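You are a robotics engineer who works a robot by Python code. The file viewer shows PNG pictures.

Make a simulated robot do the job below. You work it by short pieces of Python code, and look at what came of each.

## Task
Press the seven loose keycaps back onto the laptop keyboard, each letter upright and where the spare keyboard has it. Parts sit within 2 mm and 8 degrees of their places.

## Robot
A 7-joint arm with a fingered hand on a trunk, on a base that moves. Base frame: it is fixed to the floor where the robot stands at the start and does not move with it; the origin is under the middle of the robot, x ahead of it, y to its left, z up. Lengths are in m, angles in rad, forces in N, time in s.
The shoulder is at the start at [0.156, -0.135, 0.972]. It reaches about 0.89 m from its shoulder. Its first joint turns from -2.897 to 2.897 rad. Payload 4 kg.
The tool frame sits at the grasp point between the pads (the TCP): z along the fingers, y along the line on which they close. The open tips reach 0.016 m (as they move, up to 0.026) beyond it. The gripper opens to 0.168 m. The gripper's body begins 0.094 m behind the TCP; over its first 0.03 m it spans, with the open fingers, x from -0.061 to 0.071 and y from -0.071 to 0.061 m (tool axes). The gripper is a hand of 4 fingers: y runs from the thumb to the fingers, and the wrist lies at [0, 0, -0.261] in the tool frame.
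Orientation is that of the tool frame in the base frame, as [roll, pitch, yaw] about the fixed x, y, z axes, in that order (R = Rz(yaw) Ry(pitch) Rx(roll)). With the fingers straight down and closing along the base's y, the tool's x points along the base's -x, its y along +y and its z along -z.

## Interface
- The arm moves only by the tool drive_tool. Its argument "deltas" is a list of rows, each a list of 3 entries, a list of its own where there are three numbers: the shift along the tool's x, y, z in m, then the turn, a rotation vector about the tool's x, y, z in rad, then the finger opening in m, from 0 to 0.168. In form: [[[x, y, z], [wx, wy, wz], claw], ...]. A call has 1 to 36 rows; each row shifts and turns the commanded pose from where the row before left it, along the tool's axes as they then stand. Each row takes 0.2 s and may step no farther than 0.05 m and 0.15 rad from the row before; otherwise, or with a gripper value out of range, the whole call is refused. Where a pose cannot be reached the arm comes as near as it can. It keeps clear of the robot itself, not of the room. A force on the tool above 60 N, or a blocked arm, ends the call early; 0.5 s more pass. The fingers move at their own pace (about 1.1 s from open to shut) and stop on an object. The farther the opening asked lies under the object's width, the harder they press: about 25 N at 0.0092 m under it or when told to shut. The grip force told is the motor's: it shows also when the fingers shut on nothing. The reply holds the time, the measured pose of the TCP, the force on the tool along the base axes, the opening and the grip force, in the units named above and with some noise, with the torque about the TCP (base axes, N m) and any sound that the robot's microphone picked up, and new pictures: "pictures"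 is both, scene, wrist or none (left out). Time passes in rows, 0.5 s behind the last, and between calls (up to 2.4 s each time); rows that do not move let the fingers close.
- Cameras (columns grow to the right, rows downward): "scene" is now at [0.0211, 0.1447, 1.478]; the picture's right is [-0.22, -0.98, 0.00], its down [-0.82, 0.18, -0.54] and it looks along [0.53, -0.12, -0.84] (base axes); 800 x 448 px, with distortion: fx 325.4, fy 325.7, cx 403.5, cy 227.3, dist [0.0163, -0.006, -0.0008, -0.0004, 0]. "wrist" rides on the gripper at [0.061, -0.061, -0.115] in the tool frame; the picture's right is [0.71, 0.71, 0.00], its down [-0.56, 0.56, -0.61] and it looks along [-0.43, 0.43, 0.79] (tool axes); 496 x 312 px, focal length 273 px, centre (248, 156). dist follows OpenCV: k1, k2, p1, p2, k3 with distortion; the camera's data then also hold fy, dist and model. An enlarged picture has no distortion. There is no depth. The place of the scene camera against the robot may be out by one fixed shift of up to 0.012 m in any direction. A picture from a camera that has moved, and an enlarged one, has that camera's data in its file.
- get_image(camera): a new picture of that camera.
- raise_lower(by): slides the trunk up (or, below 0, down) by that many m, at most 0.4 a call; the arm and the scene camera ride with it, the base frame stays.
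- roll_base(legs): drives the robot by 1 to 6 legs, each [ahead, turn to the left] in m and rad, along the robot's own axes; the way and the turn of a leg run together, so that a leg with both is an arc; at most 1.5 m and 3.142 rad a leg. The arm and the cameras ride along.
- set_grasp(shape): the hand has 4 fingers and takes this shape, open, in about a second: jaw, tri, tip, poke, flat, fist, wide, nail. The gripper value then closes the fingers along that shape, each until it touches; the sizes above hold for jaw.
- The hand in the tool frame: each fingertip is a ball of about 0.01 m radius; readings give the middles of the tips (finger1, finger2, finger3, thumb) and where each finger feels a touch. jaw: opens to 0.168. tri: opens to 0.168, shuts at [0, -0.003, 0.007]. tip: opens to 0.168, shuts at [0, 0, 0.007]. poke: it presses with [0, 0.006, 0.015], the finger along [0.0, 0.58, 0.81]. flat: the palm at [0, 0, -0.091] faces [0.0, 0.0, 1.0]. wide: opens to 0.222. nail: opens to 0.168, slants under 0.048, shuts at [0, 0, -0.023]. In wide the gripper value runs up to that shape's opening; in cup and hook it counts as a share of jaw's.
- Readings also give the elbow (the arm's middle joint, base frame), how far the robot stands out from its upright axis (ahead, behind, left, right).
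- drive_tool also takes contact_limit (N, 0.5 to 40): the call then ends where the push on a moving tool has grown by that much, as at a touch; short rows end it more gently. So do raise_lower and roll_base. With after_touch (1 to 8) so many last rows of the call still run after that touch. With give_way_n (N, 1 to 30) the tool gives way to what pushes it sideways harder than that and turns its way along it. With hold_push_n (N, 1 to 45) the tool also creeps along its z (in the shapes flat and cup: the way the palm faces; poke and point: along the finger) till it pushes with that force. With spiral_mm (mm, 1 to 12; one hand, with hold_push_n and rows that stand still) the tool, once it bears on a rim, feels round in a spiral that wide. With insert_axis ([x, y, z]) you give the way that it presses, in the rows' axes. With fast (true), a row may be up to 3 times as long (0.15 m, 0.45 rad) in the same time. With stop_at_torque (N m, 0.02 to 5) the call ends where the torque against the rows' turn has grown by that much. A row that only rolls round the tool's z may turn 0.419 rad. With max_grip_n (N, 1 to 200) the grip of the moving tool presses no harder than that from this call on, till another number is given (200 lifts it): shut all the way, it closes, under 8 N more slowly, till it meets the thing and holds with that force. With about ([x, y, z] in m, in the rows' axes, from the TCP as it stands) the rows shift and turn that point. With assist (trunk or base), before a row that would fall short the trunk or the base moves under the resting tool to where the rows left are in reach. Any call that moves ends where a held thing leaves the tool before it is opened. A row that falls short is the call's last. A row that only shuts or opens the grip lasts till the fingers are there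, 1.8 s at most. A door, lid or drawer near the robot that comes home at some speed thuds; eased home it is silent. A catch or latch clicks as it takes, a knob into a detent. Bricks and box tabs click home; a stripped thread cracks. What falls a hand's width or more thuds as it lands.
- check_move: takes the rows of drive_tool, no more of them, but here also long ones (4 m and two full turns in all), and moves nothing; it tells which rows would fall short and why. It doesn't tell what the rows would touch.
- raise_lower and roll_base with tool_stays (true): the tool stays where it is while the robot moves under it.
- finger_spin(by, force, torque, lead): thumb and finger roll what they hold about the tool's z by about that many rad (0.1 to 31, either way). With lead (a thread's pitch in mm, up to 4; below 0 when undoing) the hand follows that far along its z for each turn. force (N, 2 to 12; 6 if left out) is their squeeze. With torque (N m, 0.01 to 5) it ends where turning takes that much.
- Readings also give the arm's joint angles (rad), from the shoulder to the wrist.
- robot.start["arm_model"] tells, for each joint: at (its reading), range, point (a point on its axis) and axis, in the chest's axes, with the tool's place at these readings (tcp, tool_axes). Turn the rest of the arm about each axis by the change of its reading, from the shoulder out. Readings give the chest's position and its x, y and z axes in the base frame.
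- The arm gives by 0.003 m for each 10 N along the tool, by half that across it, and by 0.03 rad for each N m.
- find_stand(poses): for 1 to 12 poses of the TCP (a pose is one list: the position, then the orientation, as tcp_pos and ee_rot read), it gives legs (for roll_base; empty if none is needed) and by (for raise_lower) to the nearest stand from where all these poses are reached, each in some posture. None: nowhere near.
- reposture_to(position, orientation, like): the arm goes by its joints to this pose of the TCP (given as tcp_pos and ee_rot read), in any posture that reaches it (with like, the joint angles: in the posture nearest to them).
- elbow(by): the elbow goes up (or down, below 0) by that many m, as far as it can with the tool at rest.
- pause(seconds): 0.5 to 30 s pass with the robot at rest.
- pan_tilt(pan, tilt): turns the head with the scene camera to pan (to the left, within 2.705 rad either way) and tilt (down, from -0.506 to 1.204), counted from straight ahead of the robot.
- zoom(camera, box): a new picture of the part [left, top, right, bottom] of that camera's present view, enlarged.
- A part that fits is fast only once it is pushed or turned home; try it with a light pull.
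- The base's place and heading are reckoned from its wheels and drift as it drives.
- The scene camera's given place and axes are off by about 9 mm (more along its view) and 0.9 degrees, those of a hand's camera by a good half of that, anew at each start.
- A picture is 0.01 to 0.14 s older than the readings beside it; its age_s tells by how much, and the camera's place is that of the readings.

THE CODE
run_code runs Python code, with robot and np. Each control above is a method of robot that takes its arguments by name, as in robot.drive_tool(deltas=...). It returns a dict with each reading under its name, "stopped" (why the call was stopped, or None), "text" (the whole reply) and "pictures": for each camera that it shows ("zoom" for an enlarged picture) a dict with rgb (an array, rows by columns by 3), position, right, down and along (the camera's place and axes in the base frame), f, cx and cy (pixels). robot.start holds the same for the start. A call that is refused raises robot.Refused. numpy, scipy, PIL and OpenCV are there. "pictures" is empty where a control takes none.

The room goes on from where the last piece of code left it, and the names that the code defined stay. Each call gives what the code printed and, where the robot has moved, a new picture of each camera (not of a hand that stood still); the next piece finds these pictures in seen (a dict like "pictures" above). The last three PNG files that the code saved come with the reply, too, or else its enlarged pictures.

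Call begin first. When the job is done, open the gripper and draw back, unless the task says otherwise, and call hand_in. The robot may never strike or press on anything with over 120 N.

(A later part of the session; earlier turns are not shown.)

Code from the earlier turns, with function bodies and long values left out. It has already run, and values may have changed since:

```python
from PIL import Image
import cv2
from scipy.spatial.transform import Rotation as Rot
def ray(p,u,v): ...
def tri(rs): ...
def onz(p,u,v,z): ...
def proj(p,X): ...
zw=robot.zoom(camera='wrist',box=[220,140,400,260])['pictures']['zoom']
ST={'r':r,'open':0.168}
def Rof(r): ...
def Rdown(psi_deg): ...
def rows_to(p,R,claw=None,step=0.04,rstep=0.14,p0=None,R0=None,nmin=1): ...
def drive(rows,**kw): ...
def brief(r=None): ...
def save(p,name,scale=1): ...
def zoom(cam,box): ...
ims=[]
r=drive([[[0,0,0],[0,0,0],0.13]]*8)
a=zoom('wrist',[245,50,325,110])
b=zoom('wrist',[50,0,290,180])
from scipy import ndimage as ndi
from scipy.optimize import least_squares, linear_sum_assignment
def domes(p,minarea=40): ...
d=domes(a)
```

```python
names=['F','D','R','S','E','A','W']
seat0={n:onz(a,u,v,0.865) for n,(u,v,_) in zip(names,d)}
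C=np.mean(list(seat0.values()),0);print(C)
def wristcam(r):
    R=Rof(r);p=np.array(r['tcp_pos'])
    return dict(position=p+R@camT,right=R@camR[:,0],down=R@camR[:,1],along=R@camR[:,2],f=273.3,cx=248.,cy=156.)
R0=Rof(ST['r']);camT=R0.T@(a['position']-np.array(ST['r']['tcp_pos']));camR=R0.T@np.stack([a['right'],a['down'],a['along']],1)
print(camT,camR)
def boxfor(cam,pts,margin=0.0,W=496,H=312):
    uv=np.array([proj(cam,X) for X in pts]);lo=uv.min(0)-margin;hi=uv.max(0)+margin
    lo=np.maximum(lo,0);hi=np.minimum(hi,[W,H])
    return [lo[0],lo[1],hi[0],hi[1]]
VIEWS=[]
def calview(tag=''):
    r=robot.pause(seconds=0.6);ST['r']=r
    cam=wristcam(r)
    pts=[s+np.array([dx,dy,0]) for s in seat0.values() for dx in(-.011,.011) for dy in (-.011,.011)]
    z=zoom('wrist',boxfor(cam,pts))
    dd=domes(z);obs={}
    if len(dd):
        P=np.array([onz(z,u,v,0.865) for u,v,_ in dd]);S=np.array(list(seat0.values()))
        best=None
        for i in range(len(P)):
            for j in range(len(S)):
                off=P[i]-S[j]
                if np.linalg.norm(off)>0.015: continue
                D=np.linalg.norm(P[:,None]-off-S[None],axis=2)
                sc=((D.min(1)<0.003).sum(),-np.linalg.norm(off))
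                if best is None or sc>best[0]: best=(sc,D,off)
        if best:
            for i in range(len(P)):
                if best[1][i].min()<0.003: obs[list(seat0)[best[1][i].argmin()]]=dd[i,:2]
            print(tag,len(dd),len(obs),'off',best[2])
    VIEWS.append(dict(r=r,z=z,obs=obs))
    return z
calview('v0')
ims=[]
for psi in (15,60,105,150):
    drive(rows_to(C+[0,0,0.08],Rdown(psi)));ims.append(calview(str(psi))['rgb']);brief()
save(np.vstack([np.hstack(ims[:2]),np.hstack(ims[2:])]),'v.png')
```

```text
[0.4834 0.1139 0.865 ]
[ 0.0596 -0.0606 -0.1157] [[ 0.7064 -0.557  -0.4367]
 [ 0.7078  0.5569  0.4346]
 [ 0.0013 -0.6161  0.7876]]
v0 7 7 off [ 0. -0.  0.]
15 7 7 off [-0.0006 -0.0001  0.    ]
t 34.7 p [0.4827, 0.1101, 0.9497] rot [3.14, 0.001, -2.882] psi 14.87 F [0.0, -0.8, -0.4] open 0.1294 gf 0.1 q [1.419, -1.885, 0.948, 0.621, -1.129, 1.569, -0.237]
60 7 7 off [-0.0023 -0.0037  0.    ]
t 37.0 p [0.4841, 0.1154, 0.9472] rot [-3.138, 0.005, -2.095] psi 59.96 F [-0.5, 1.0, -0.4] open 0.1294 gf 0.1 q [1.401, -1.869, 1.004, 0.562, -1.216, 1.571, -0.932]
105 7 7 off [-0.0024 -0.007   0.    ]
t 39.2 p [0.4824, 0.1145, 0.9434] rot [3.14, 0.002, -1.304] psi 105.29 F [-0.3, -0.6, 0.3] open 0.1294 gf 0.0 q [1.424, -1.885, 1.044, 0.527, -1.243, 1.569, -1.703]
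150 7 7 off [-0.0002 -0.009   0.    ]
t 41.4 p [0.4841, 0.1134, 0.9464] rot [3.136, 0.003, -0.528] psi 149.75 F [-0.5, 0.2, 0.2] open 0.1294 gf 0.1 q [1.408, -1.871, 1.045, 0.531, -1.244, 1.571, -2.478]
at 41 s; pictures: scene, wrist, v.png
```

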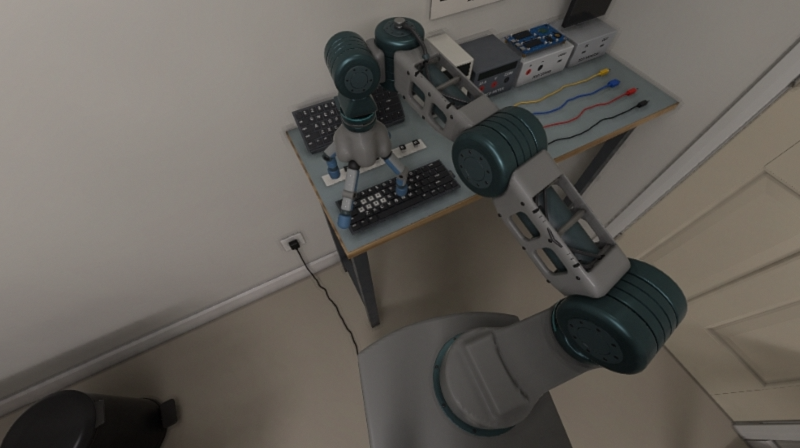

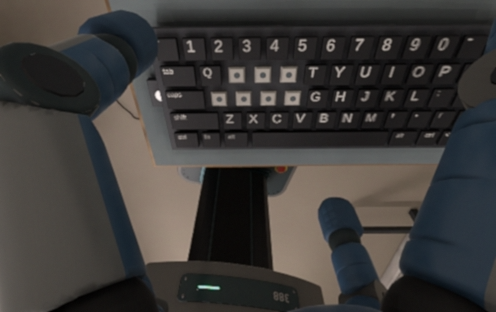

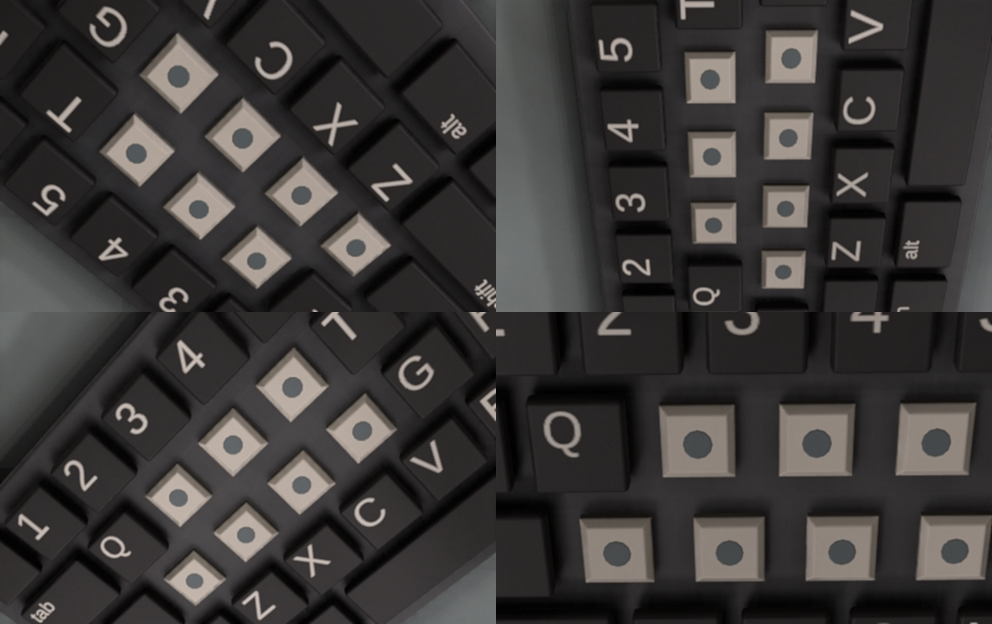

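```python
print(ST['r']['text'])
for V in VIEWS:
    r=V['r'];z=V['z'];R0=Rof(r)
    print(R0.T@(z['position']-np.array(r['tcp_pos'])),Rot.from_matrix(camR.T@R0.T@np.stack([z['right'],z['down'],z['along']],1)).as_rotvec(),r['chest position'],r['trunk travel left (down, up)'])
def shift(dv,n=1,claw=None,**kw):
    R=Rof(ST['r']);claw=ST['open'] if claw is None else claw
    return drive([[list(map(float,R.T@np.array(dv)/n)),[0,0,0],claw]]*n,**kw)
for dv in ([0,0,0.002],[0,0,0.002],[0,0,-0.002],[0,0,-0.002],[0.002,0,0],[-0.002,0,0],[0,0.002,0],[0,-0.002,0],[0,0,0.02],[0,0,-0.02]):
    p0=np.array(ST['r']['tcp_pos']);r=shift(dv);p1=np.array(r['tcp_pos']);ST['r']=robot.pause(seconds=0.6)
    print(dv,p1-p0,np.array(ST['r']['tcp_pos'])-p0,ST['r']['ee_rot'],ST['r']['chest position'])
```

```text
time: 41.4
tcp_pos: [0.4841, 0.1134, 0.9464]
ee_rot: [3.136, 0.003, -0.528]
force: [-0.5, 0.2, 0.2]
mean force: [-0.03, -0.05, -0.08]
ft_torque: [-0.02, -0.02, 0.02]
opening: 0.1294
grasp_force: 0.1
shape: tip
fingertips: [[0.1241, 0.0002, -0.0123], [-0.0004, 0.0733, 0.0074], [-0.1244, 0.0, -0.0128], [0.0001, -0.0735, 0.0067]]
joint angles: [1.408, -1.871, 1.045, 0.531, -1.244, 1.571, -2.478]
elbow: [0.3031, -0.0543, 1.1713]
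trunk travel left (down, up): [-0.553, 0.037]
robot x, y, heading: [0.0006, -0.0019, 0.003]
stands out: [0.608, 0.255, 0.267, 0.267]
chest position: [0.0012, -0.0009, 1.0726]
chest axes: [[1.0, 0.0, -0.0001], [0.0, 1.0, 0.0], [0.0001, 0.0, 1.0]]
head pan, tilt: [-0.222, 0.998]
[ 0.0596 -0.0606 -0.1157] [-0.  0.  0.] [0.0008, 0.0006, 1.0505] [-0.535, 0.055]
[ 0.0608 -0.0598 -0.1157] [ 0.0017  0.0031 -0.001 ] [0.0008, 0.0006, 1.0505] [-0.535, 0.055]
[ 0.0609 -0.0615 -0.115 ] [0.0034 0.0035 0.0015] [-0.0007, -0.0009, 1.0592] [-0.544, 0.046]
[ 0.0626 -0.0608 -0.1163] [0.0021 0.0009 0.0008] [0.0003, -0.0012, 1.0692] [-0.553, 0.037]
[ 0.0605 -0.0608 -0.1161] [ 0.0036  0.0018 -0.0006] [0.0012, -0.0009, 1.0726] [-0.553, 0.037]
[0, 0, 0.002] [-0.0001  0.001   0.0017] [-0.0001  0.001   0.0017] [3.136, 0.003, -0.528] [0.0011, -0.0009, 1.0726]
[0, 0, 0.002] [ 0.     -0.0019  0.0019] [ 0.0001 -0.0018  0.0019] [3.136, 0.003, -0.528] [0.0011, -0.0009, 1.0726]
[0, 0, -0.002] [-0.0009  0.0004 -0.0027] [-0.0009  0.0004 -0.0028] [3.136, 0.003, -0.528] [0.0011, -0.0009, 1.0726]
[0, 0, -0.002] [-0.0006 -0.0004 -0.002 ] [-0.0006 -0.0003 -0.0019] [3.136, 0.003, -0.528] [0.0011, -0.0009, 1.0726]
[0.002, 0, 0] [ 0.0032 -0.0004  0.0012] [ 0.0032 -0.0004  0.0012] [3.136, 0.003, -0.528] [0.0011, -0.0009, 1.0726]
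[-0.002, 0, 0] [-0.0023  0.0004 -0.0015] [-0.0021  0.0006 -0.0014] [3.136, 0.003, -0.528] [0.0011, -0.0009, 1.0726]
[0, 0.002, 0] [ 0.0003  0.0017 -0.0001] [0.0003 0.0013 0.    ] [3.136, 0.003, -0.528] [0.0011, -0.0009, 1.0726]
[0, -0.002, 0] [-0.0013 -0.0012  0.    ] [-0.0013 -0.0009  0.    ] [3.136, 0.003, -0.528] [0.0011, -0.0009, 1.0726]
[0, 0, 0.02] [ 0.0015 -0.0005  0.0204] [ 0.0016 -0.0006  0.0202] [3.136, 0.002, -0.527] [0.0011, -0.0009, 1.0726]
[0, 0, -0.02] [ 0.0001 -0.0004 -0.02  ] [ 0.0005 -0.0004 -0.02  ] [3.136, 0.002, -0.527] [0.0011, -0.0009, 1.0726]
at 53 s; pictures: scene, wrist
```

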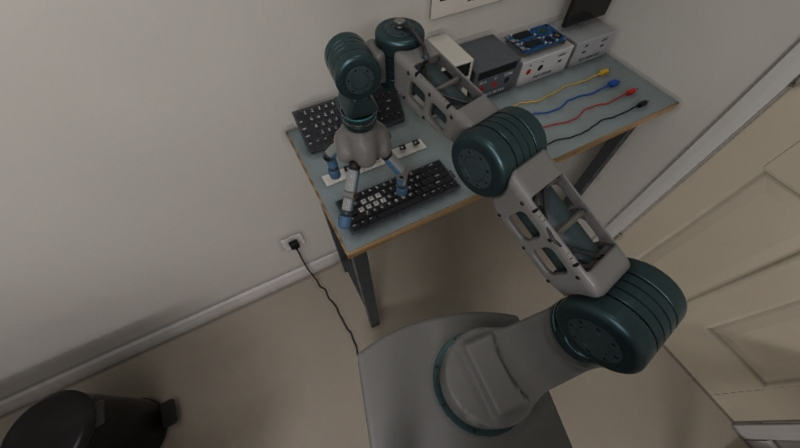

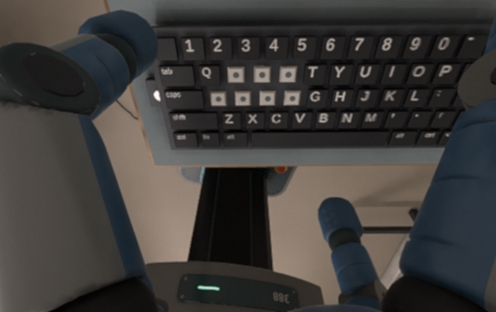

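```python
S3=np.array([seat0[n] for n in names])
def pnp_shift(V):
    z=V['z'];P=np.array([onz(z,*V['obs'][n],0.865) for n in names]);return P.mean(0)
import io,contextlib
def quiet(f,*a,**k):
    with contextlib.redirect_stdout(io.StringIO()): return f(*a,**k)
quiet(calview)
for dv in ([0,0,0.002],[0,0,-0.002],[0.002,0,0],[0.002,0,0],[-0.002,0,0],[-0.002,0,0],[0,0.002,0],[0,-0.002,0],[0.0005,0,0],[-0.0005,0,0]):
    shift(dv);quiet(calview);A,B=VIEWS[-2:]
    print(dv,'tcp',np.array(B['r']['tcp_pos'])-A['r']['tcp_pos'],'cam',B['z']['position']-A['z']['position'],'seatmean',pnp_shift(B),B['z']['along'])
```

```text
[0, 0, 0.002] tcp [-0.0013  0.0015  0.0017] cam [-0.0014  0.0008  0.002 ] seatmean [0.4834 0.1052 0.865 ] [-0.5976 -0.1573 -0.7862]
[0, 0, -0.002] tcp [ 0.0003 -0.0004 -0.0011] cam [-0.001  -0.0005 -0.0017] seatmean [0.4828 0.1053 0.865 ] [-0.598  -0.159  -0.7857]
[0.002, 0, 0] tcp [ 0.0018 -0.0005  0.0008] cam [ 0.0034 -0.0004  0.0013] seatmean [0.4834 0.1046 0.865 ] [-0.5979 -0.1574 -0.786 ]
[0.002, 0, 0] tcp [ 0.0015 -0.0009 -0.0014] cam [ 0.0009  0.0004 -0.0002] seatmean [0.4823 0.105  0.865 ] [-0.5977 -0.1591 -0.7858]
[-0.002, 0, 0] tcp [-0.0009 -0.0004 -0.0002] cam [-0.0008 -0.0013 -0.0006] seatmean [0.4839 0.1044 0.865 ] [-0.5979 -0.1588 -0.7857]
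[-0.002, 0, 0] tcp [-0.0019  0.      0.0002] cam [-0.0015  0.     -0.0012] seatmean [0.4849 0.1045 0.865 ] [-0.5976 -0.1577 -0.7862]
[0, 0.002, 0] tcp [0.0003 0.0027 0.0015] cam [0.0011 0.0023 0.0015] seatmean [0.4849 0.1039 0.865 ] [-0.597  -0.1588 -0.7864]
[0, -0.002, 0] tcp [ 0.     -0.0025 -0.0012] cam [-0.0014 -0.001   0.0002] seatmean [0.4836 0.1047 0.865 ] [-0.5979 -0.1587 -0.7857]
[0.0005, 0, 0] tcp [0. 0. 0.] cam [0. 0. 0.] seatmean [0.4836 0.1047 0.865 ] [-0.5979 -0.1587 -0.7857]
[-0.0005, 0, 0] tcp [0. 0. 0.] cam [0. 0. 0.] seatmean [0.4836 0.1047 0.865 ] [-0.5979 -0.1587 -0.7857]
at 64 s; pictures: scene, wrist, 111_zoom.png, 114_zoom.png, 117_zoom.png
```

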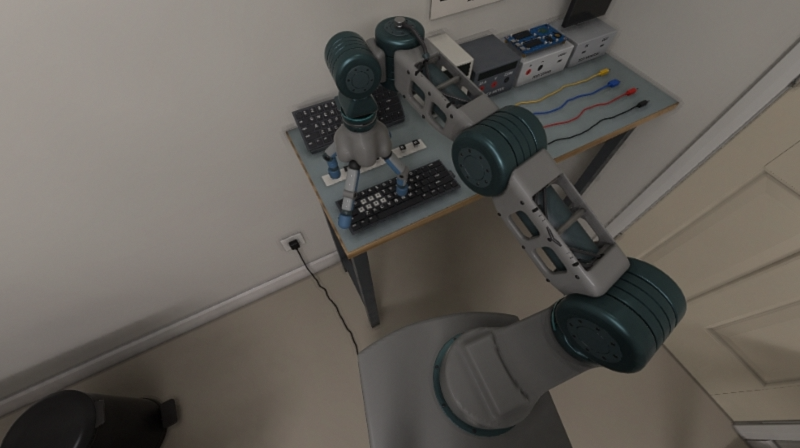

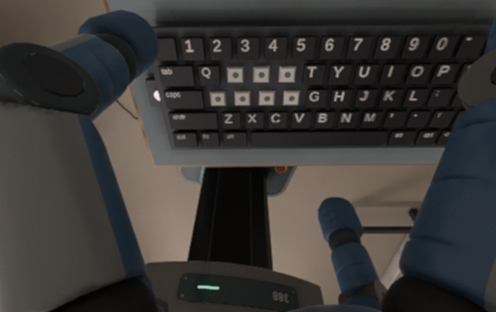

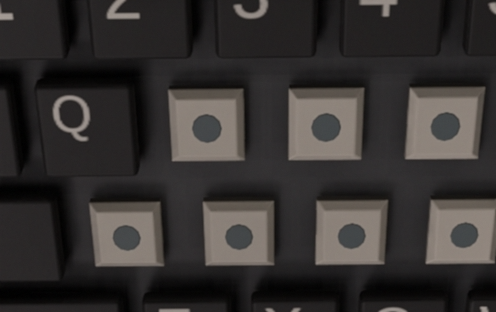

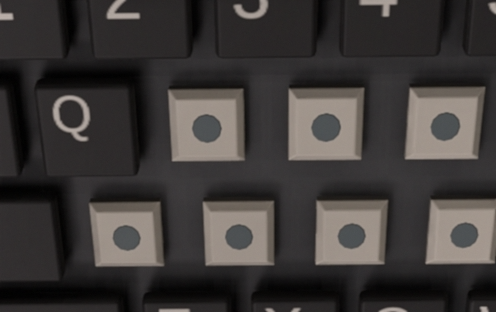

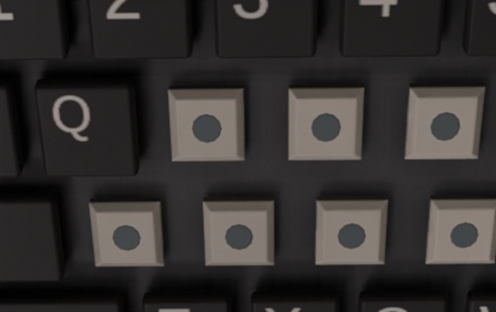

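```python
def go(p,R,claw=None,**kw):
    rows=rows_to(p,R,claw)
    while len(rows)>36:
        drive(rows[:30],**kw);rows=rows[30:]
    return drive(rows,**kw)
def Rt(psi,ax,deg): return Rdown(psi)@Rot.from_rotvec(np.radians(deg)*np.array(ax)/np.linalg.norm(ax)).as_matrix()
ims=[]
for psi,h in ((105,0.06),(60,0.06),(15,0.06),(-30,0.06),(-75,0.06),(-120,0.06),(-165,0.06),(-120,0.11),(-75,0.11)):
    rows=rows_to(C+[0,0,h],Rdown(psi))
    t=robot.check_move(deltas=rows)['text']
    if not t.startswith('every'): print(psi,t);break
    drive(rows);ims.append(calview(str(psi))['rgb']);brief()
while len(ims)%3: ims.append(ims[-1]*0)
save(np.vstack([np.hstack(ims[i:i+3]) for i in range(0,len(ims),3)]),'v.png')
```

```text
105 7 7 off [-0.0029 -0.0065  0.    ]
t 66.0 p [0.4821, 0.1166, 0.9257] rot [-3.14, 0.001, -1.306] psi 105.17 F [1.1, 0.2, 0.3] open 0.1294 gf 0.1 q [1.597, -2.061, 1.127, 0.442, -0.948, 1.571, -1.997]
60 7 7 off [-0.0038 -0.0023  0.    ]
t 68.3 p [0.4836, 0.1132, 0.9259] rot [-3.14, 0.002, -2.094] psi 60.02 F [0.6, -0.2, -0.4] open 0.1294 gf 0.0 q [1.714, -2.182, 1.129, 0.438, -0.648, 1.571, -1.503]
15 7 7 off [ 0.     -0.0001  0.    ]
t 70.6 p [0.4852, 0.1123, 0.9238] rot [-3.142, -0.006, -2.878] psi 15.10 F [-0.3, -0.5, -0.1] open 0.1294 gf 0.1 q [1.805, -2.304, 1.154, 0.422, -0.26, 1.569, -1.075]
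-30 7 7 off [0.0041 0.0003 0.    ]
t 72.8 p [0.4808, 0.1138, 0.9253] rot [-3.139, 0.002, 2.615] psi -30.17 F [-1.2, -0.2, 0.4] open 0.1294 gf 0.2 q [1.792, -2.299, 1.11, 0.45, -0.272, 1.581, -0.267]
-75 7 7 off [ 0.0068 -0.0025  0.    ]
t 75.0 p [0.484, 0.1146, 0.9255] rot [3.137, 0.002, 1.836] psi -74.80 F [-0.4, -0.1, 0.2] open 0.1294 gf 0.0 q [1.758, -2.269, 1.08, 0.475, -0.272, 1.581, 0.518]
-120 7 7 off [ 0.0055 -0.0057  0.    ]
t 77.2 p [0.4836, 0.1144, 0.9252] rot [-3.136, -0.004, 1.045] psi -120.12 F [-0.4, -0.1, 0.2] open 0.1294 gf 0.0 q [1.733, -2.25, 1.033, 0.564, -0.239, 1.541, 1.281]
-165 7 7 off [ 0.0031 -0.0091  0.    ]
t 79.4 p [0.4834, 0.1133, 0.9251] rot [3.137, 0.0, 0.261] psi -165.05 F [0.3, 0.1, 0.3] open 0.1294 gf 0.1 q [1.749, -2.262, 1.079, 0.473, -0.278, 1.59, 2.098]
-120 7 7 off [ 0.006  -0.0061  0.    ]
t 81.5 p [0.482, 0.1159, 0.9759] rot [3.14, -0.001, 1.047] psi -120.01 F [0.3, -0.1, -0.7] open 0.1294 gf 0.0 q [1.499, -2.023, 0.846, 0.716, -0.543, 1.576, 1.592]
-75 7 7 off [ 0.0055 -0.002   0.    ]
t 83.6 p [0.4839, 0.1123, 0.974] rot [3.138, -0.002, 1.833] psi -74.98 F [0.3, 0.7, 0.1] open 0.1294 gf 0.0 q [1.41, -1.895, 0.848, 0.719, -0.887, 1.567, 1.107]
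at 84 s; pictures: scene, wrist, v.png
```

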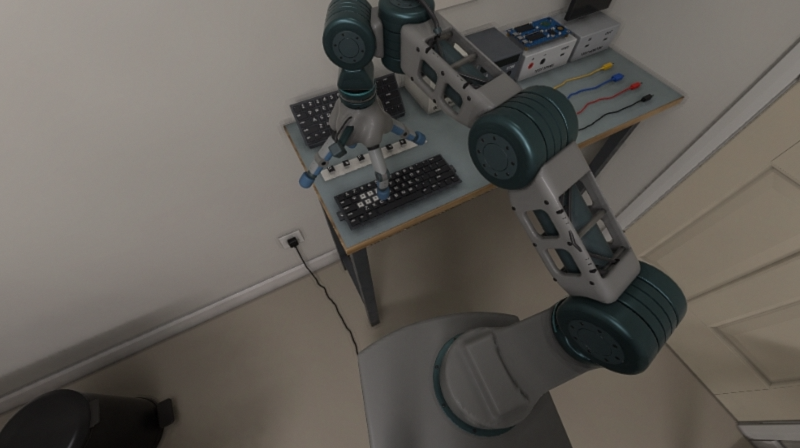

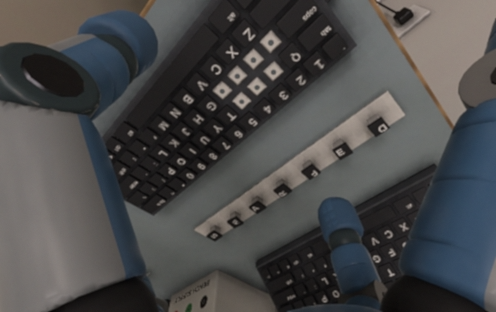

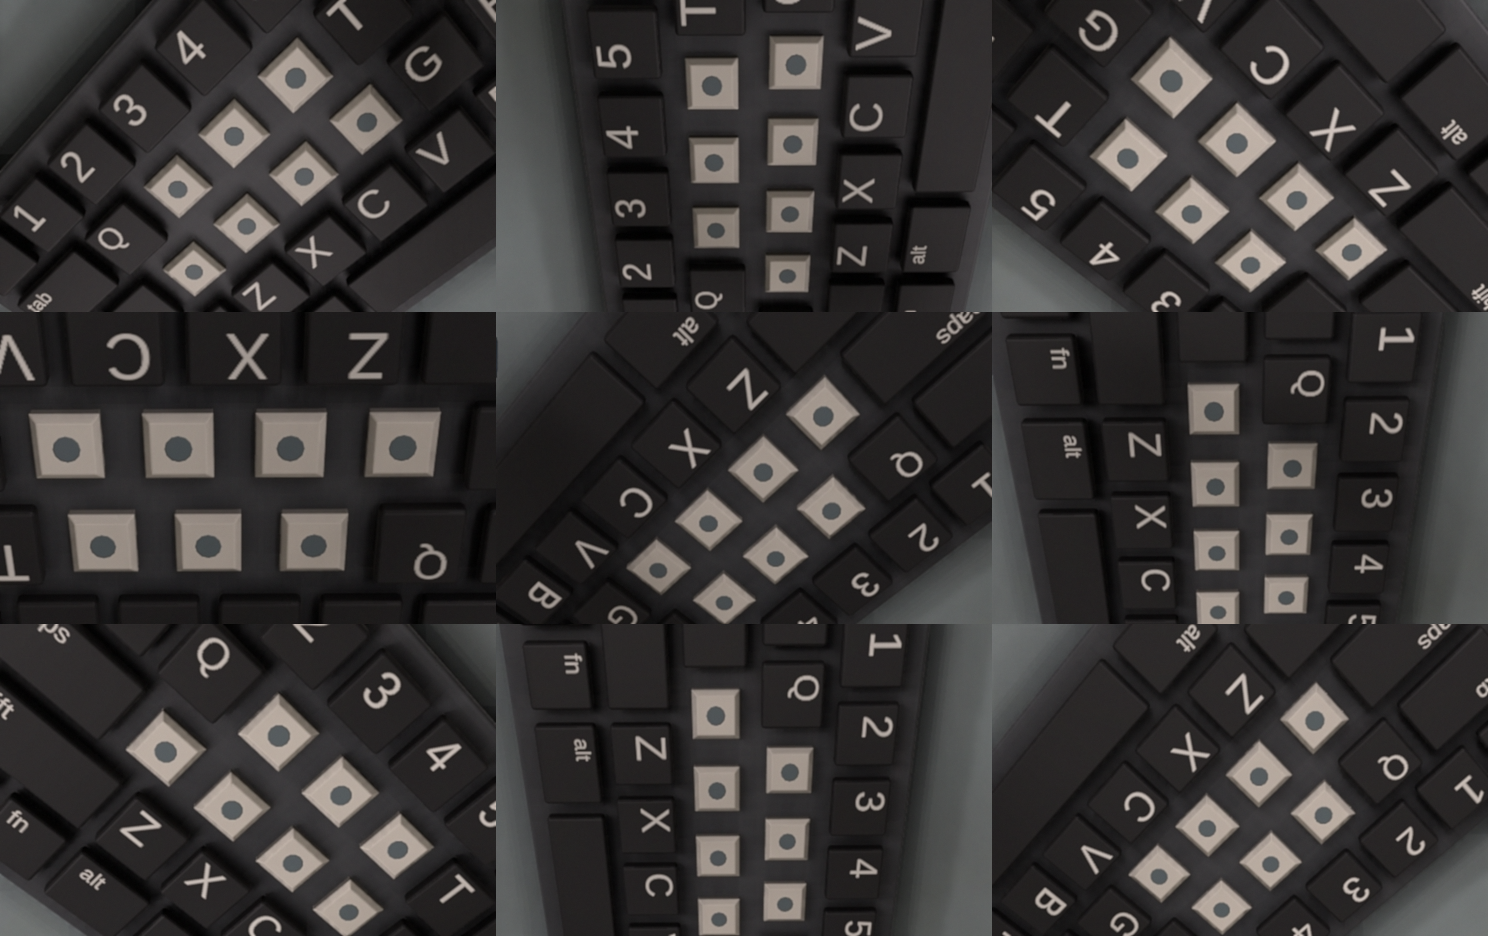

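```python
ims=[]
for off,R in (([0,0,0.11],Rt(-75,[1,1,0],-18)),([0,0,0.11],Rt(-75,[1,1,0],15)),([0,0,0.11],Rt(-30,[1,-1,0],15)),([0,0,0.11],Rt(-30,[1,-1,0],-15)),([0,-0.04,0.11],Rt(15,[1,1,0],-15)),([0,-0.08,0.15],Rdown(15)),([-0.04,-0.04,0.08],Rdown(15)),([0.02,-0.02,0.05],Rdown(15))):
    rows=rows_to(C+off,R)
    t=robot.check_move(deltas=rows)['text']
    if not t.startswith('every'): print(off,t);continue
    drive(rows);ims.append(calview(str(off))['rgb']);brief()
while len(ims)%3: ims.append(ims[-1]*0)
save(np.vstack([np.hstack(ims[i:i+3]) for i in range(0,len(ims),3)]),'v.png')
```

```text
[0, 0, 0.11] 6 6 off [ 0.0071 -0.002   0.    ]
t 85.3 p [0.4856, 0.1123, 0.9764] rot [2.915, 0.22, 1.81] psi -73.41 F [0.3, -0.2, -0.4] open 0.1294 gf 0.0 q [1.595, -2.176, 1.154, 0.162, -1.206, 1.873, 1.489]
[0, 0, 0.11] 7 7 off [ 0.0058 -0.0019  0.    ]
t 87.4 p [0.4835, 0.1149, 0.9726] rot [-2.949, -0.18, 1.813] psi -74.12 F [0.8, -0.2, 0.1] open 0.1294 gf 0.0 q [0.812, -1.157, 0.555, 1.299, -1.089, 1.349, 1.147]
[0, 0, 0.11] 7 7 off [0.003  0.0006 0.    ]
t 90.0 p [0.4813, 0.1141, 0.9751] rot [-2.954, 0.183, 2.634] psi -31.06 F [-0.1, 0.2, 0.6] open 0.1294 gf 0.0 q [1.126, -1.754, 0.908, 0.681, -1.265, 1.827, 0.85]
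[0, 0, 0.11] 7 7 off [0.0035 0.0015 0.    ]
t 91.9 p [0.4843, 0.1143, 0.9757] rot [2.95, -0.182, 2.636] psi -30.98 F [-0.1, 0.6, 0.5] open 0.1293 gf 0.0 q [1.395, -1.719, 0.822, 0.834, -1.196, 1.29, 0.461]
[0, -0.04, 0.11] 7 7 off [0.0005 0.0008 0.    ]
t 94.1 p [0.4814, 0.0724, 0.9742] rot [2.956, 0.175, -2.898] psi 15.83 F [0.3, -0.8, 0.0] open 0.1293 gf 0.2 q [1.855, -2.082, 0.988, 0.461, -1.306, 1.377, -0.29]
[0, -0.08, 0.15] 7 7 off [0.0003 0.0002 0.    ]
t 95.5 p [0.4835, 0.036, 1.0141] rot [-3.14, 0.007, -2.879] psi 15.04 F [-0.3, -0.2, -0.2] open 0.1293 gf 0.0 q [1.356, -1.669, 0.648, 0.915, -1.15, 1.571, -0.37]
[-0.04, -0.04, 0.08] 7 7 off [ 0.0001 -0.0004  0.    ]
t 97.1 p [0.4426, 0.074, 0.9476] rot [3.134, 0.0, -2.878] psi 15.10 F [0.2, 0.0, 0.4] open 0.1293 gf 0.0 q [1.717, -2.093, 0.953, 0.618, -1.302, 1.566, -0.159]
[0.02, -0.02, 0.05] 7 7 off [-0.0005  0.0004  0.    ]
t 98.5 p [0.5031, 0.0941, 0.9157] rot [-3.138, -0.004, -2.878] psi 15.10 F [0.0, 0.1, 0.2] open 0.1293 gf 0.1 q [1.431, -1.845, 1.084, 0.489, -1.164, 1.574, -0.26]
at 98 s; pictures: scene, wrist, v.png
```

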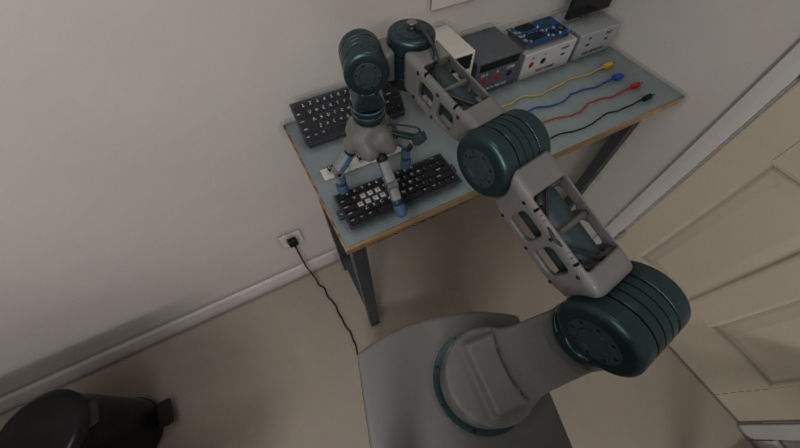

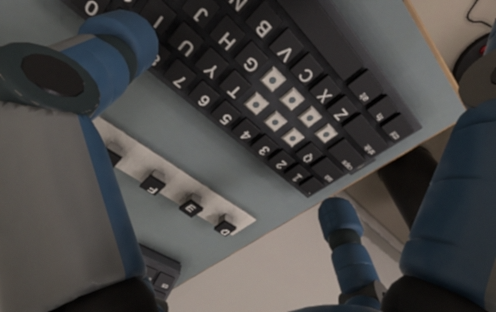

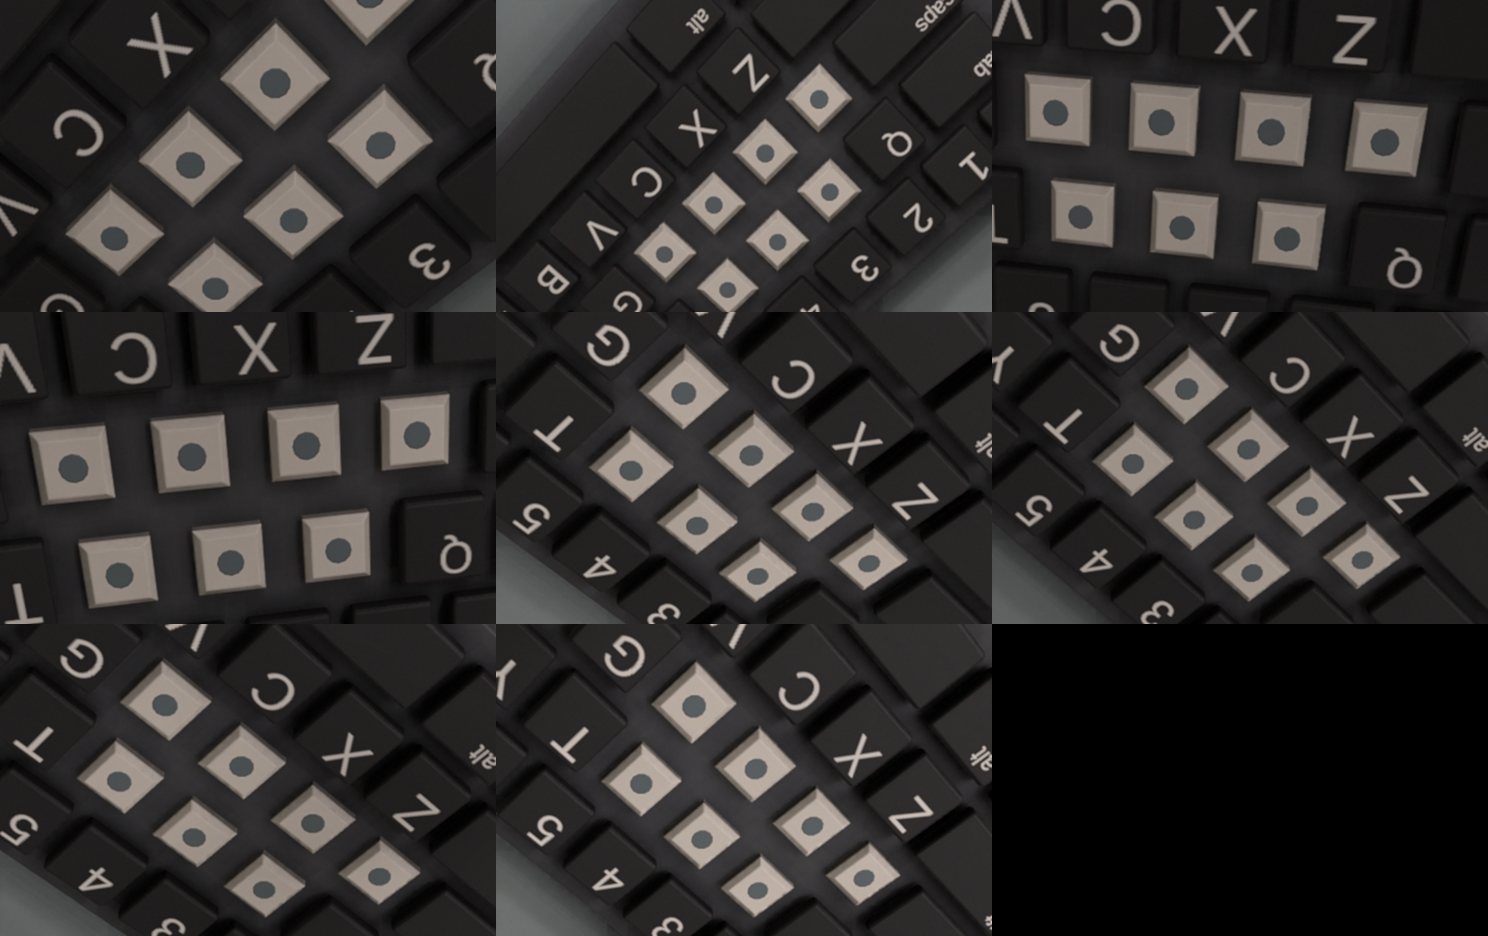

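```python
GRID={'A':(0,0),'S':(1,0),'D':(2,0),'F':(3,0),'W':(0.75,1),'E':(1.75,1),'R':(2.75,1)}
VV=[V for i,V in enumerate(VIEWS) if len(V['obs'])>=6 and not (6<=i<=15)]
print(len(VV))
def Kaxes(th): # keyboard right, up, normal as columns ; th = heading of 'up'
    return np.array([[np.sin(th),np.cos(th),0],[-np.cos(th),np.sin(th),0],[0,0,1.]])
def seatsW(o,th,pitch): 
    return {n:o+Kaxes(th)@np.array([g[0]*pitch,g[1]*pitch,0]) for n,g in GRID.items()}
def res(x,full=False):
    o=x[:3];th=x[3];pitch=x[4];T=x[5:8];Rc=camR@Rot.from_rotvec(x[8:11]).as_matrix();fs=x[11]
    S=seatsW(o,th,pitch);out=[];px=[]
    for i,V in enumerate(VV):
        e=x[12+6*i:18+6*i];R=Rof(V['r'])@Rot.from_rotvec(e[3:]).as_matrix();p=np.array(V['r']['tcp_pos'])+e[:3]
        z=V['z'];cp=p+R@T;cR=R@Rc
        for n,uv in V['obs'].items():
            q=cR.T@(S[n]-cp);d=np.array([z['cx']+fs*z['f']*q[0]/q[2],z['cy']+fs*z['f']*q[1]/q[2]])-(uv+0.5)
            px+=list(d)
        out+=list(e[:3]/0.0007)+list(e[3:]/0.0025)
    if full: return np.array(px),np.array(out).reshape(-1,6)
    return np.r_[np.array(px)/0.15,out,(T-[0.061,-0.061,-0.115])/0.005,x[8:11]/0.01,(fs-1)/0.01]
x0=np.r_[seat0['A'],np.radians(15),0.019,camT,0,0,0,1,np.zeros(6*len(VV))]
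sol=least_squares(res,x0,x_scale='jac');x=sol.x
cov=np.linalg.inv(sol.jac.T@sol.jac);sd=np.sqrt(np.diag(cov))
print('o',x[:3],sd[:3]*1e3,'th',np.degrees(x[3]),np.degrees(sd[3]),'pitch',x[4]*1e3,sd[4]*1e3)
print('T',x[5:8],sd[5:8]*1e3,'rv',x[8:11],sd[8:11],'fs',x[11],sd[11])
px,e=res(x,True);print('px rms',px.std());print(e*[.7,.7,.7,2.5,2.5,2.5])
```

```text
23
o [0.4691 0.1369 0.8669] [0.2095 0.2103 1.2219] th 15.061590051012764 0.23266300961142572 pitch 18.921606739526013 0.07784060122976857
T [ 0.0596 -0.0648 -0.1132] [0.4346 0.4387 1.2524] rv [-0.0033 -0.0011  0.0014] [0.001  0.0027 0.0032] fs 0.9996887895996435 0.002170566365085071
px rms 0.027364085664961228
[[ 0.0289  0.2123  0.4027 -0.8504 -0.1859 -0.1797]
 [-0.5841  0.8887  0.4524 -0.934   0.2943 -1.0599]
 [-0.4809 -0.0263 -0.5192 -0.606   0.9127 -0.0668]
 [ 0.3059 -1.026   0.9414 -0.3295  0.5387  1.0445]
 [-0.0991  0.4257  0.0022  0.4501  0.2581 -0.1776]
 [-1.2728  0.9049  0.1306  0.5906 -0.71    1.0842]
 [ 0.4541 -0.8069  0.0624 -0.5634  0.1119 -0.2755]
 [ 0.4403 -0.9187 -0.0209 -0.0863  0.1131  0.3896]
 [-0.7016  0.6246 -0.0168  0.3927 -0.8337  0.2923]
 [ 0.4777 -0.1839  0.2477 -0.188  -0.3078  0.2316]
 [ 0.0871 -0.2183 -0.0721 -1.0051  0.5744  0.2446]
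 [-0.1212 -0.0292  0.0244 -0.3995  0.579   0.0815]
 [ 0.4136  0.0732  0.1554  0.1018  1.1133 -0.7561]
 [ 0.8457 -0.3609  0.031  -1.5206  0.2722  0.5845]
 [ 0.4671 -0.5491 -0.0355 -0.6873  0.1415  0.5588]
 [-0.6594  0.7172 -1.1781  0.9732 -0.7585  0.371 ]
 [-1.5466  0.2172  0.1958  1.7803  0.3609 -0.5707]
 [ 0.7321  0.0911  0.1771 -0.0886  0.217   0.9888]
 [-0.2182 -0.4223 -1.146   1.2969 -0.3224 -0.8168]
 [ 0.1207  0.1368  1.0174  0.5122 -1.5467 -1.8394]
 [ 0.4473 -0.5148 -0.015  -0.7192 -0.7099  0.917 ]
 [ 0.2956  0.8162 -0.5936  1.5418  0.6114 -0.697 ]
 [ 0.5679 -0.0513 -0.2434  0.0556 -0.8552 -0.3146]]
at 98 s; pictures: none, as the robot has not moved
```

```python
def res2(y):
    xx=np.r_[y[:4],0.019,y[4:10],1.0,y[10:]];return res(xx)
sol=least_squares(res2,np.r_[x[:4],x[5:11],x[12:]],x_scale='jac');y=sol.x;x=np.r_[y[:4],0.019,y[4:10],1.0,y[10:]]
print(x[:12],np.degrees(x[3]),res(x,True)[0].std())
KO=x[:3].copy();TH=x[3];KA=Kaxes(TH);SEAT=seatsW(KO,TH,0.019)
CT=x[5:8].copy();CR=camR@Rot.from_rotvec(x[8:11]).as_matrix()
def mkcam(z,p,R):
    cR=R@CR
    return dict(rgb=z['rgb'],position=p+R@CT,right=cR[:,0],down=cR[:,1],along=cR[:,2],f=z['f'],cx=z['cx']-0.5,cy=z['cy']-0.5)
CAMS=[]
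for i,V in enumerate(VV):
    e=x[12+6*i:18+6*i];R=Rof(V['r'])@Rot.from_rotvec(e[3:]).as_matrix();p=np.array(V['r']['tcp_pos'])+e[:3]
    CAMS.append(mkcam(V['z'],p,R))
def toK(X): return (np.array(X)-KO)@KA
def fromK(k): return KO+KA@np.array(k,float)
def ortho(c,kc,half,z,res_=0.0001):
    n0=int(round(2*half[0]/res_));n1=int(round(2*half[1]/res_))
    gx,gy=np.meshgrid(kc[0]+(np.arange(n0)-(n0-1)/2)*res_,kc[1]-(np.arange(n1)-(n1-1)/2)*res_)
    X=KO+np.stack([gx,gy,np.full_like(gx,z)],-1)@KA.T-c['position']
    w=X@c['along'];u=c['cx']+c['f']*(X@c['right'])/w;v=c['cy']+c['f']*(X@c['down'])/w
    return cv2.remap(c['rgb'],u.astype('f4'),v.astype('f4'),cv2.INTER_LINEAR,borderValue=(0,0,0))
def blobs(c,minarea=25):
    """bright marks on a dark ground -> centroid pixel (as for a level plane), area in px"""
    g=c['rgb'].astype(float)[...,0];gs=cv2.GaussianBlur(g,(0,0),0.6)
    hi=np.percentile(gs,99.7);m=gs>0.55*hi
    lab,n=ndi.label(m,np.ones((3,3)));out=[];H,W=g.shape
    for i,sl in enumerate(ndi.find_objects(lab),1):
        if sl[0].start<5 or sl[1].start<5 or sl[0].stop>H-5 or sl[1].stop>W-5: continue
        s=(slice(sl[0].start-5,sl[0].stop+5),slice(sl[1].start-5,sl[1].stop+5))
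        mk=lab[s]==i
        if mk.sum()<minarea: continue
        reg=ndi.binary_dilation(mk,iterations=2);ring=ndi.binary_dilation(mk,iterations=4)&~ndi.binary_dilation(mk,iterations=3)
        bg=np.median(g[s][ring]);top=np.percentile(g[s][mk],80)
        if bg>0.42*top or np.percentile(g[s][ring],97)>0.55*top: continue
        wt=np.clip((g[s]-bg)/(top-bg),0,1)*reg;wt[wt<0.12]=0
        yy,xx=np.mgrid[s]
        D=c['along']+((xx-c['cx'])/c['f'])[...,None]*c['right']+((yy-c['cy'])/c['f'])[...,None]*c['down']
        w2=wt/np.abs(D[...,2])**3;Dn=D/np.abs(D[...,2:3])
        dm=(Dn*w2[...,None]).sum((0,1))/w2.sum()
        uv=proj(c,c['position']+dm)
        out.append([uv[0],uv[1],w2.sum()/c['f']**2])
    return np.array(out).reshape(-1,3)
obs=[]
for i,c in enumerate(CAMS):
    for u,v,ar in blobs(c):
        X=onz(c,u,v,KO[2]+0.0015);A=ar*(c['position'][2]-X[2])**2*1e6
        if A<40: obs.append((i,u,v,toK(X),A))
cl=[]
for o in obs:
    for k in cl:
        if np.linalg.norm(np.mean([q[3] for q in k],0)-o[3])<0.003: k.append(o);break
    else: cl.append([o])
LM={}
for k in cl:
    if len(k)>=3:
        X,e=tri([ray(CAMS[q[0]],q[1],q[2]) for q in k]);print(len(k),toK(X)*1e3,'err',np.round(np.max(e)*1e3,3),'area %.1f %.1f'%(np.mean([q[4] for q in k]),np.std([q[4] for q in k])))
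```

```text
[ 0.469   0.137   0.8665  0.2629  0.019   0.0599 -0.0651 -0.1137 -0.0032 -0.001   0.0015  1.    ] 15.060704258998555 0.02748664447400895
9 [73.7079  2.2034  1.533 ] err 0.038 area 20.1 0.2
19 [ 44.8404 -16.6665   1.5765] err 0.074 area 17.6 0.7
8 [69.0715 22.5703  1.5552] err 0.04 area 14.5 0.2
21 [ 26.3864 -16.5989   1.5666] err 0.056 area 18.2 0.6
10 [  7.7777 -34.2096   1.5756] err 0.057 area 12.8 0.5
17 [  7.324  -16.705    1.5775] err 0.065 area 18.9 0.4
8 [59.3958 40.4594  1.5605] err 0.04 area 18.2 0.2
14 [40.7613 40.2661  1.5699] err 0.062 area 17.0 0.5
7 [ 64.214  -16.3522   1.5623] err 0.054 area 17.2 0.6
11 [21.8869 40.2717  1.5762] err 0.076 area 17.6 0.7
9 [ 2.5134 40.2094  1.5757] err 0.072 area 16.9 0.5
14 [-6.7505 21.6442  1.592 ] err 0.075 area 16.8 0.9
4 [-16.501   39.8629   1.5528] err 0.041 area 14.3 0.1
3 [ 83.008  -16.564    1.5616] err 0.011 area 27.8 0.2
3 [-12.7756 -33.8814   1.618 ] err 0.019 area 9.4 0.1
at 98 s; pictures: none, as the robot has not moved
```

```python
LM={}
for j,k in enumerate(cl):
    if len(k)>=4:
        X,e=tri([ray(CAMS[q[0]],q[1],q[2]) for q in k]);LM['k%d'%j]=(X,np.mean([q[4] for q in k]))
def gam(im,g=0.6): return (255*(im/255.)**g).astype('u1')
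o1=ortho(CAMS[4],(0.01,0.01),(0.035,0.02),0.00157,0.00005)
o2=ortho(CAMS[9],(0.01,0.01),(0.035,0.02),0.00157,0.00005)
save(gam(np.vstack([o1,o2])),'o.png')
```

```text
at 98 s; pictures: o.png
```

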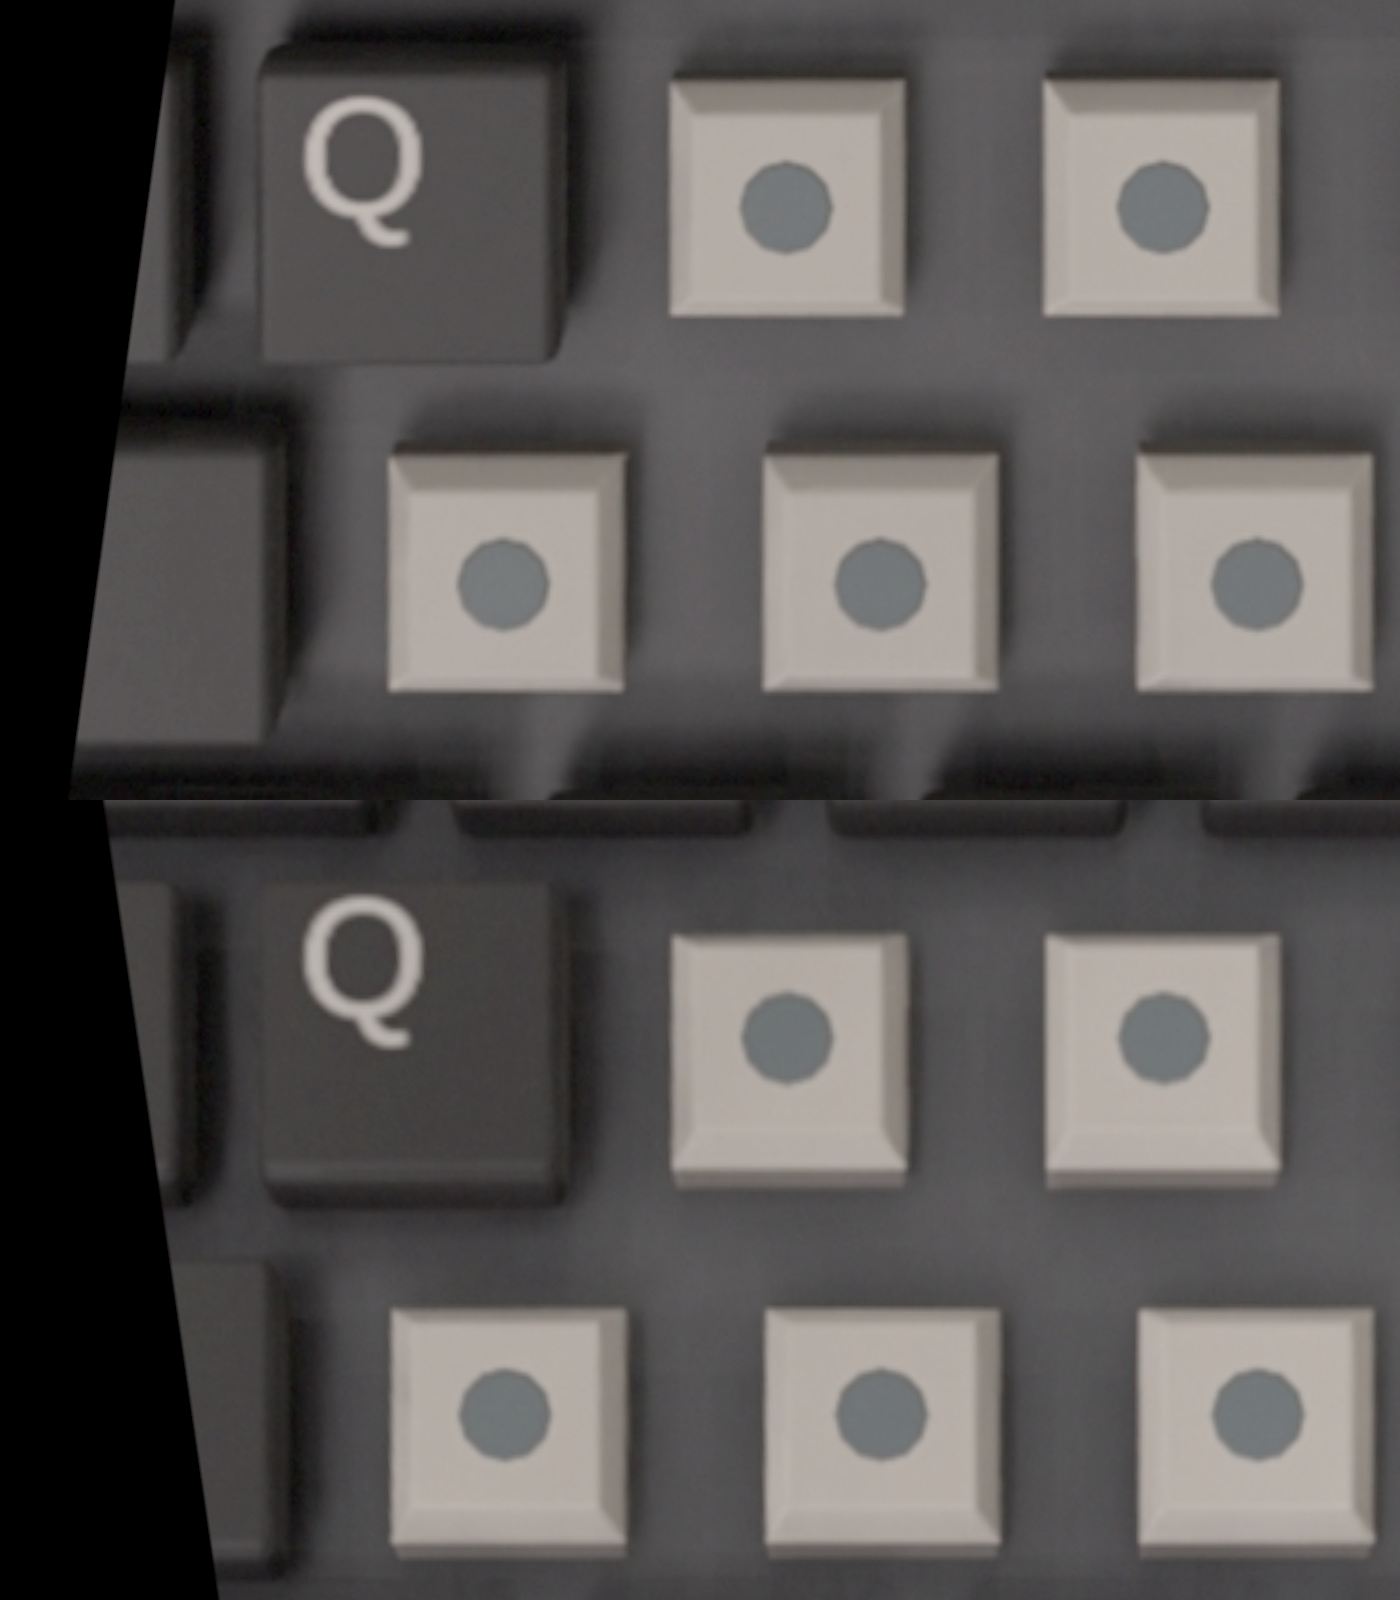

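```python
COVER=set()
def nomcam(r,z=None):
    z=z or dict(rgb=None,f=273.3,cx=248.,cy=156.)
    return mkcam(z,np.array(r['tcp_pos']),Rof(r))
def region(r,k0,k1,z=0.0):
    c=nomcam(r);pts=[fromK([a,b,z]) for a in (k0[0],k1[0]) for b in (k0[1],k1[1])]
    return boxfor(c,pts)
def okbox(b): return b[2]-b[0]>12 and b[3]-b[1]>12
def locate(r,zs,verbose=True,prior=None):
    p0=np.array(r['tcp_pos']);R0=Rof(r);M=[]
    if prior is not None: p0,R0=prior
    for z in zs:
        c=mkcam(z,p0,R0)
        for u,v,_ in domes(z):
            X=onz(c,u,v,KO[2]);n=min(SEAT,key=lambda n:np.linalg.norm(SEAT[n]-X))
            if n not in COVER and np.linalg.norm(SEAT[n]-X)<0.004: M.append((z,SEAT[n],u,v,n))
        for u,v,ar in blobs(c):
            for n,(Y,A) in LM.items():
                X=onz(c,u,v,Y[2]);AA=ar*(c['position'][2]-Y[2])**2*1e6
                if np.linalg.norm(X-Y)<0.004 and abs(AA/A-1)<0.15: M.append((z,Y,u,v,n))
    def f(e,full=False):
        R=R0@Rot.from_rotvec(e[3:]).as_matrix();o=[]
        for z,Y,u,v,n in M:
            c=mkcam(z,p0+e[:3],R);o+=list((proj(c,Y)-[u,v])*np.linalg.norm(Y-c['position'])/z['f']/0.00004)
        if full: return np.array(o).reshape(-1,2)
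        return np.r_[o,e[:3]/0.001,e[3:]/0.0015]
    e=least_squares(f,np.zeros(6),x_scale=1e-3).x
    for it in range(4):
        if not M: break
        rr=np.linalg.norm(f(e,True),axis=1)
        if rr.max()<3.5: break
        M.pop(int(rr.argmax()));e=least_squares(f,np.zeros(6),x_scale=1e-3).x
    rms=f(e,True).std()*0.04 if M else np.nan
    p=p0+e[:3];R=R0@Rot.from_rotvec(e[3:]).as_matrix()
    if verbose: print('locate n=%d rms %.3fmm'%(len(M),rms),'d',e[:3]*1e3,e[3:]*1e3,'K',toK(p)*1e3)
    return p,R,len(M)
for nm,P in dict(A=(0.63,0.04),D=(0.586,0.19),S=(0.65,-0.036)).items():
    print(nm,toK([*P,0.866])*1e3)
    for psi in (15,105,-75,-165):
        print(psi,robot.check_move(deltas=rows_to([*P,0.875],Rdown(psi)))['text'].split('\n')[0][:200])
sc=seen['scene']
```

```text
A [135.4986 130.2425  -0.5192]
15 every row is in reach
105 every row is in reach
-75 every row is in reach
-165 would fall short: row 22, 23 (row 22: joint 5, 7 at its end (1 is at the shoulder); short by 0.008 m and 0.157 rad; another posture of the arm reaches the last pose; with assist the robot looks for a 
D [-20.7821 126.7302  -0.5192]
15 every row is in reach
105 every row is in reach
-75 every row is in reach
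-165 every row is in reach
S [214.085  129.8075  -0.5192]
15 every row is in reach
105 every row is in reach
-75 every row is in reach
-165 would fall short: row 21, 22, 23 (row 21: joint 5, 7 at its end (1 is at the shoulder); short by 0.01 m and 0.14 rad; another posture of the arm reaches the last pose; with assist the robot looks for
at 98 s; pictures: scene, wrist
```

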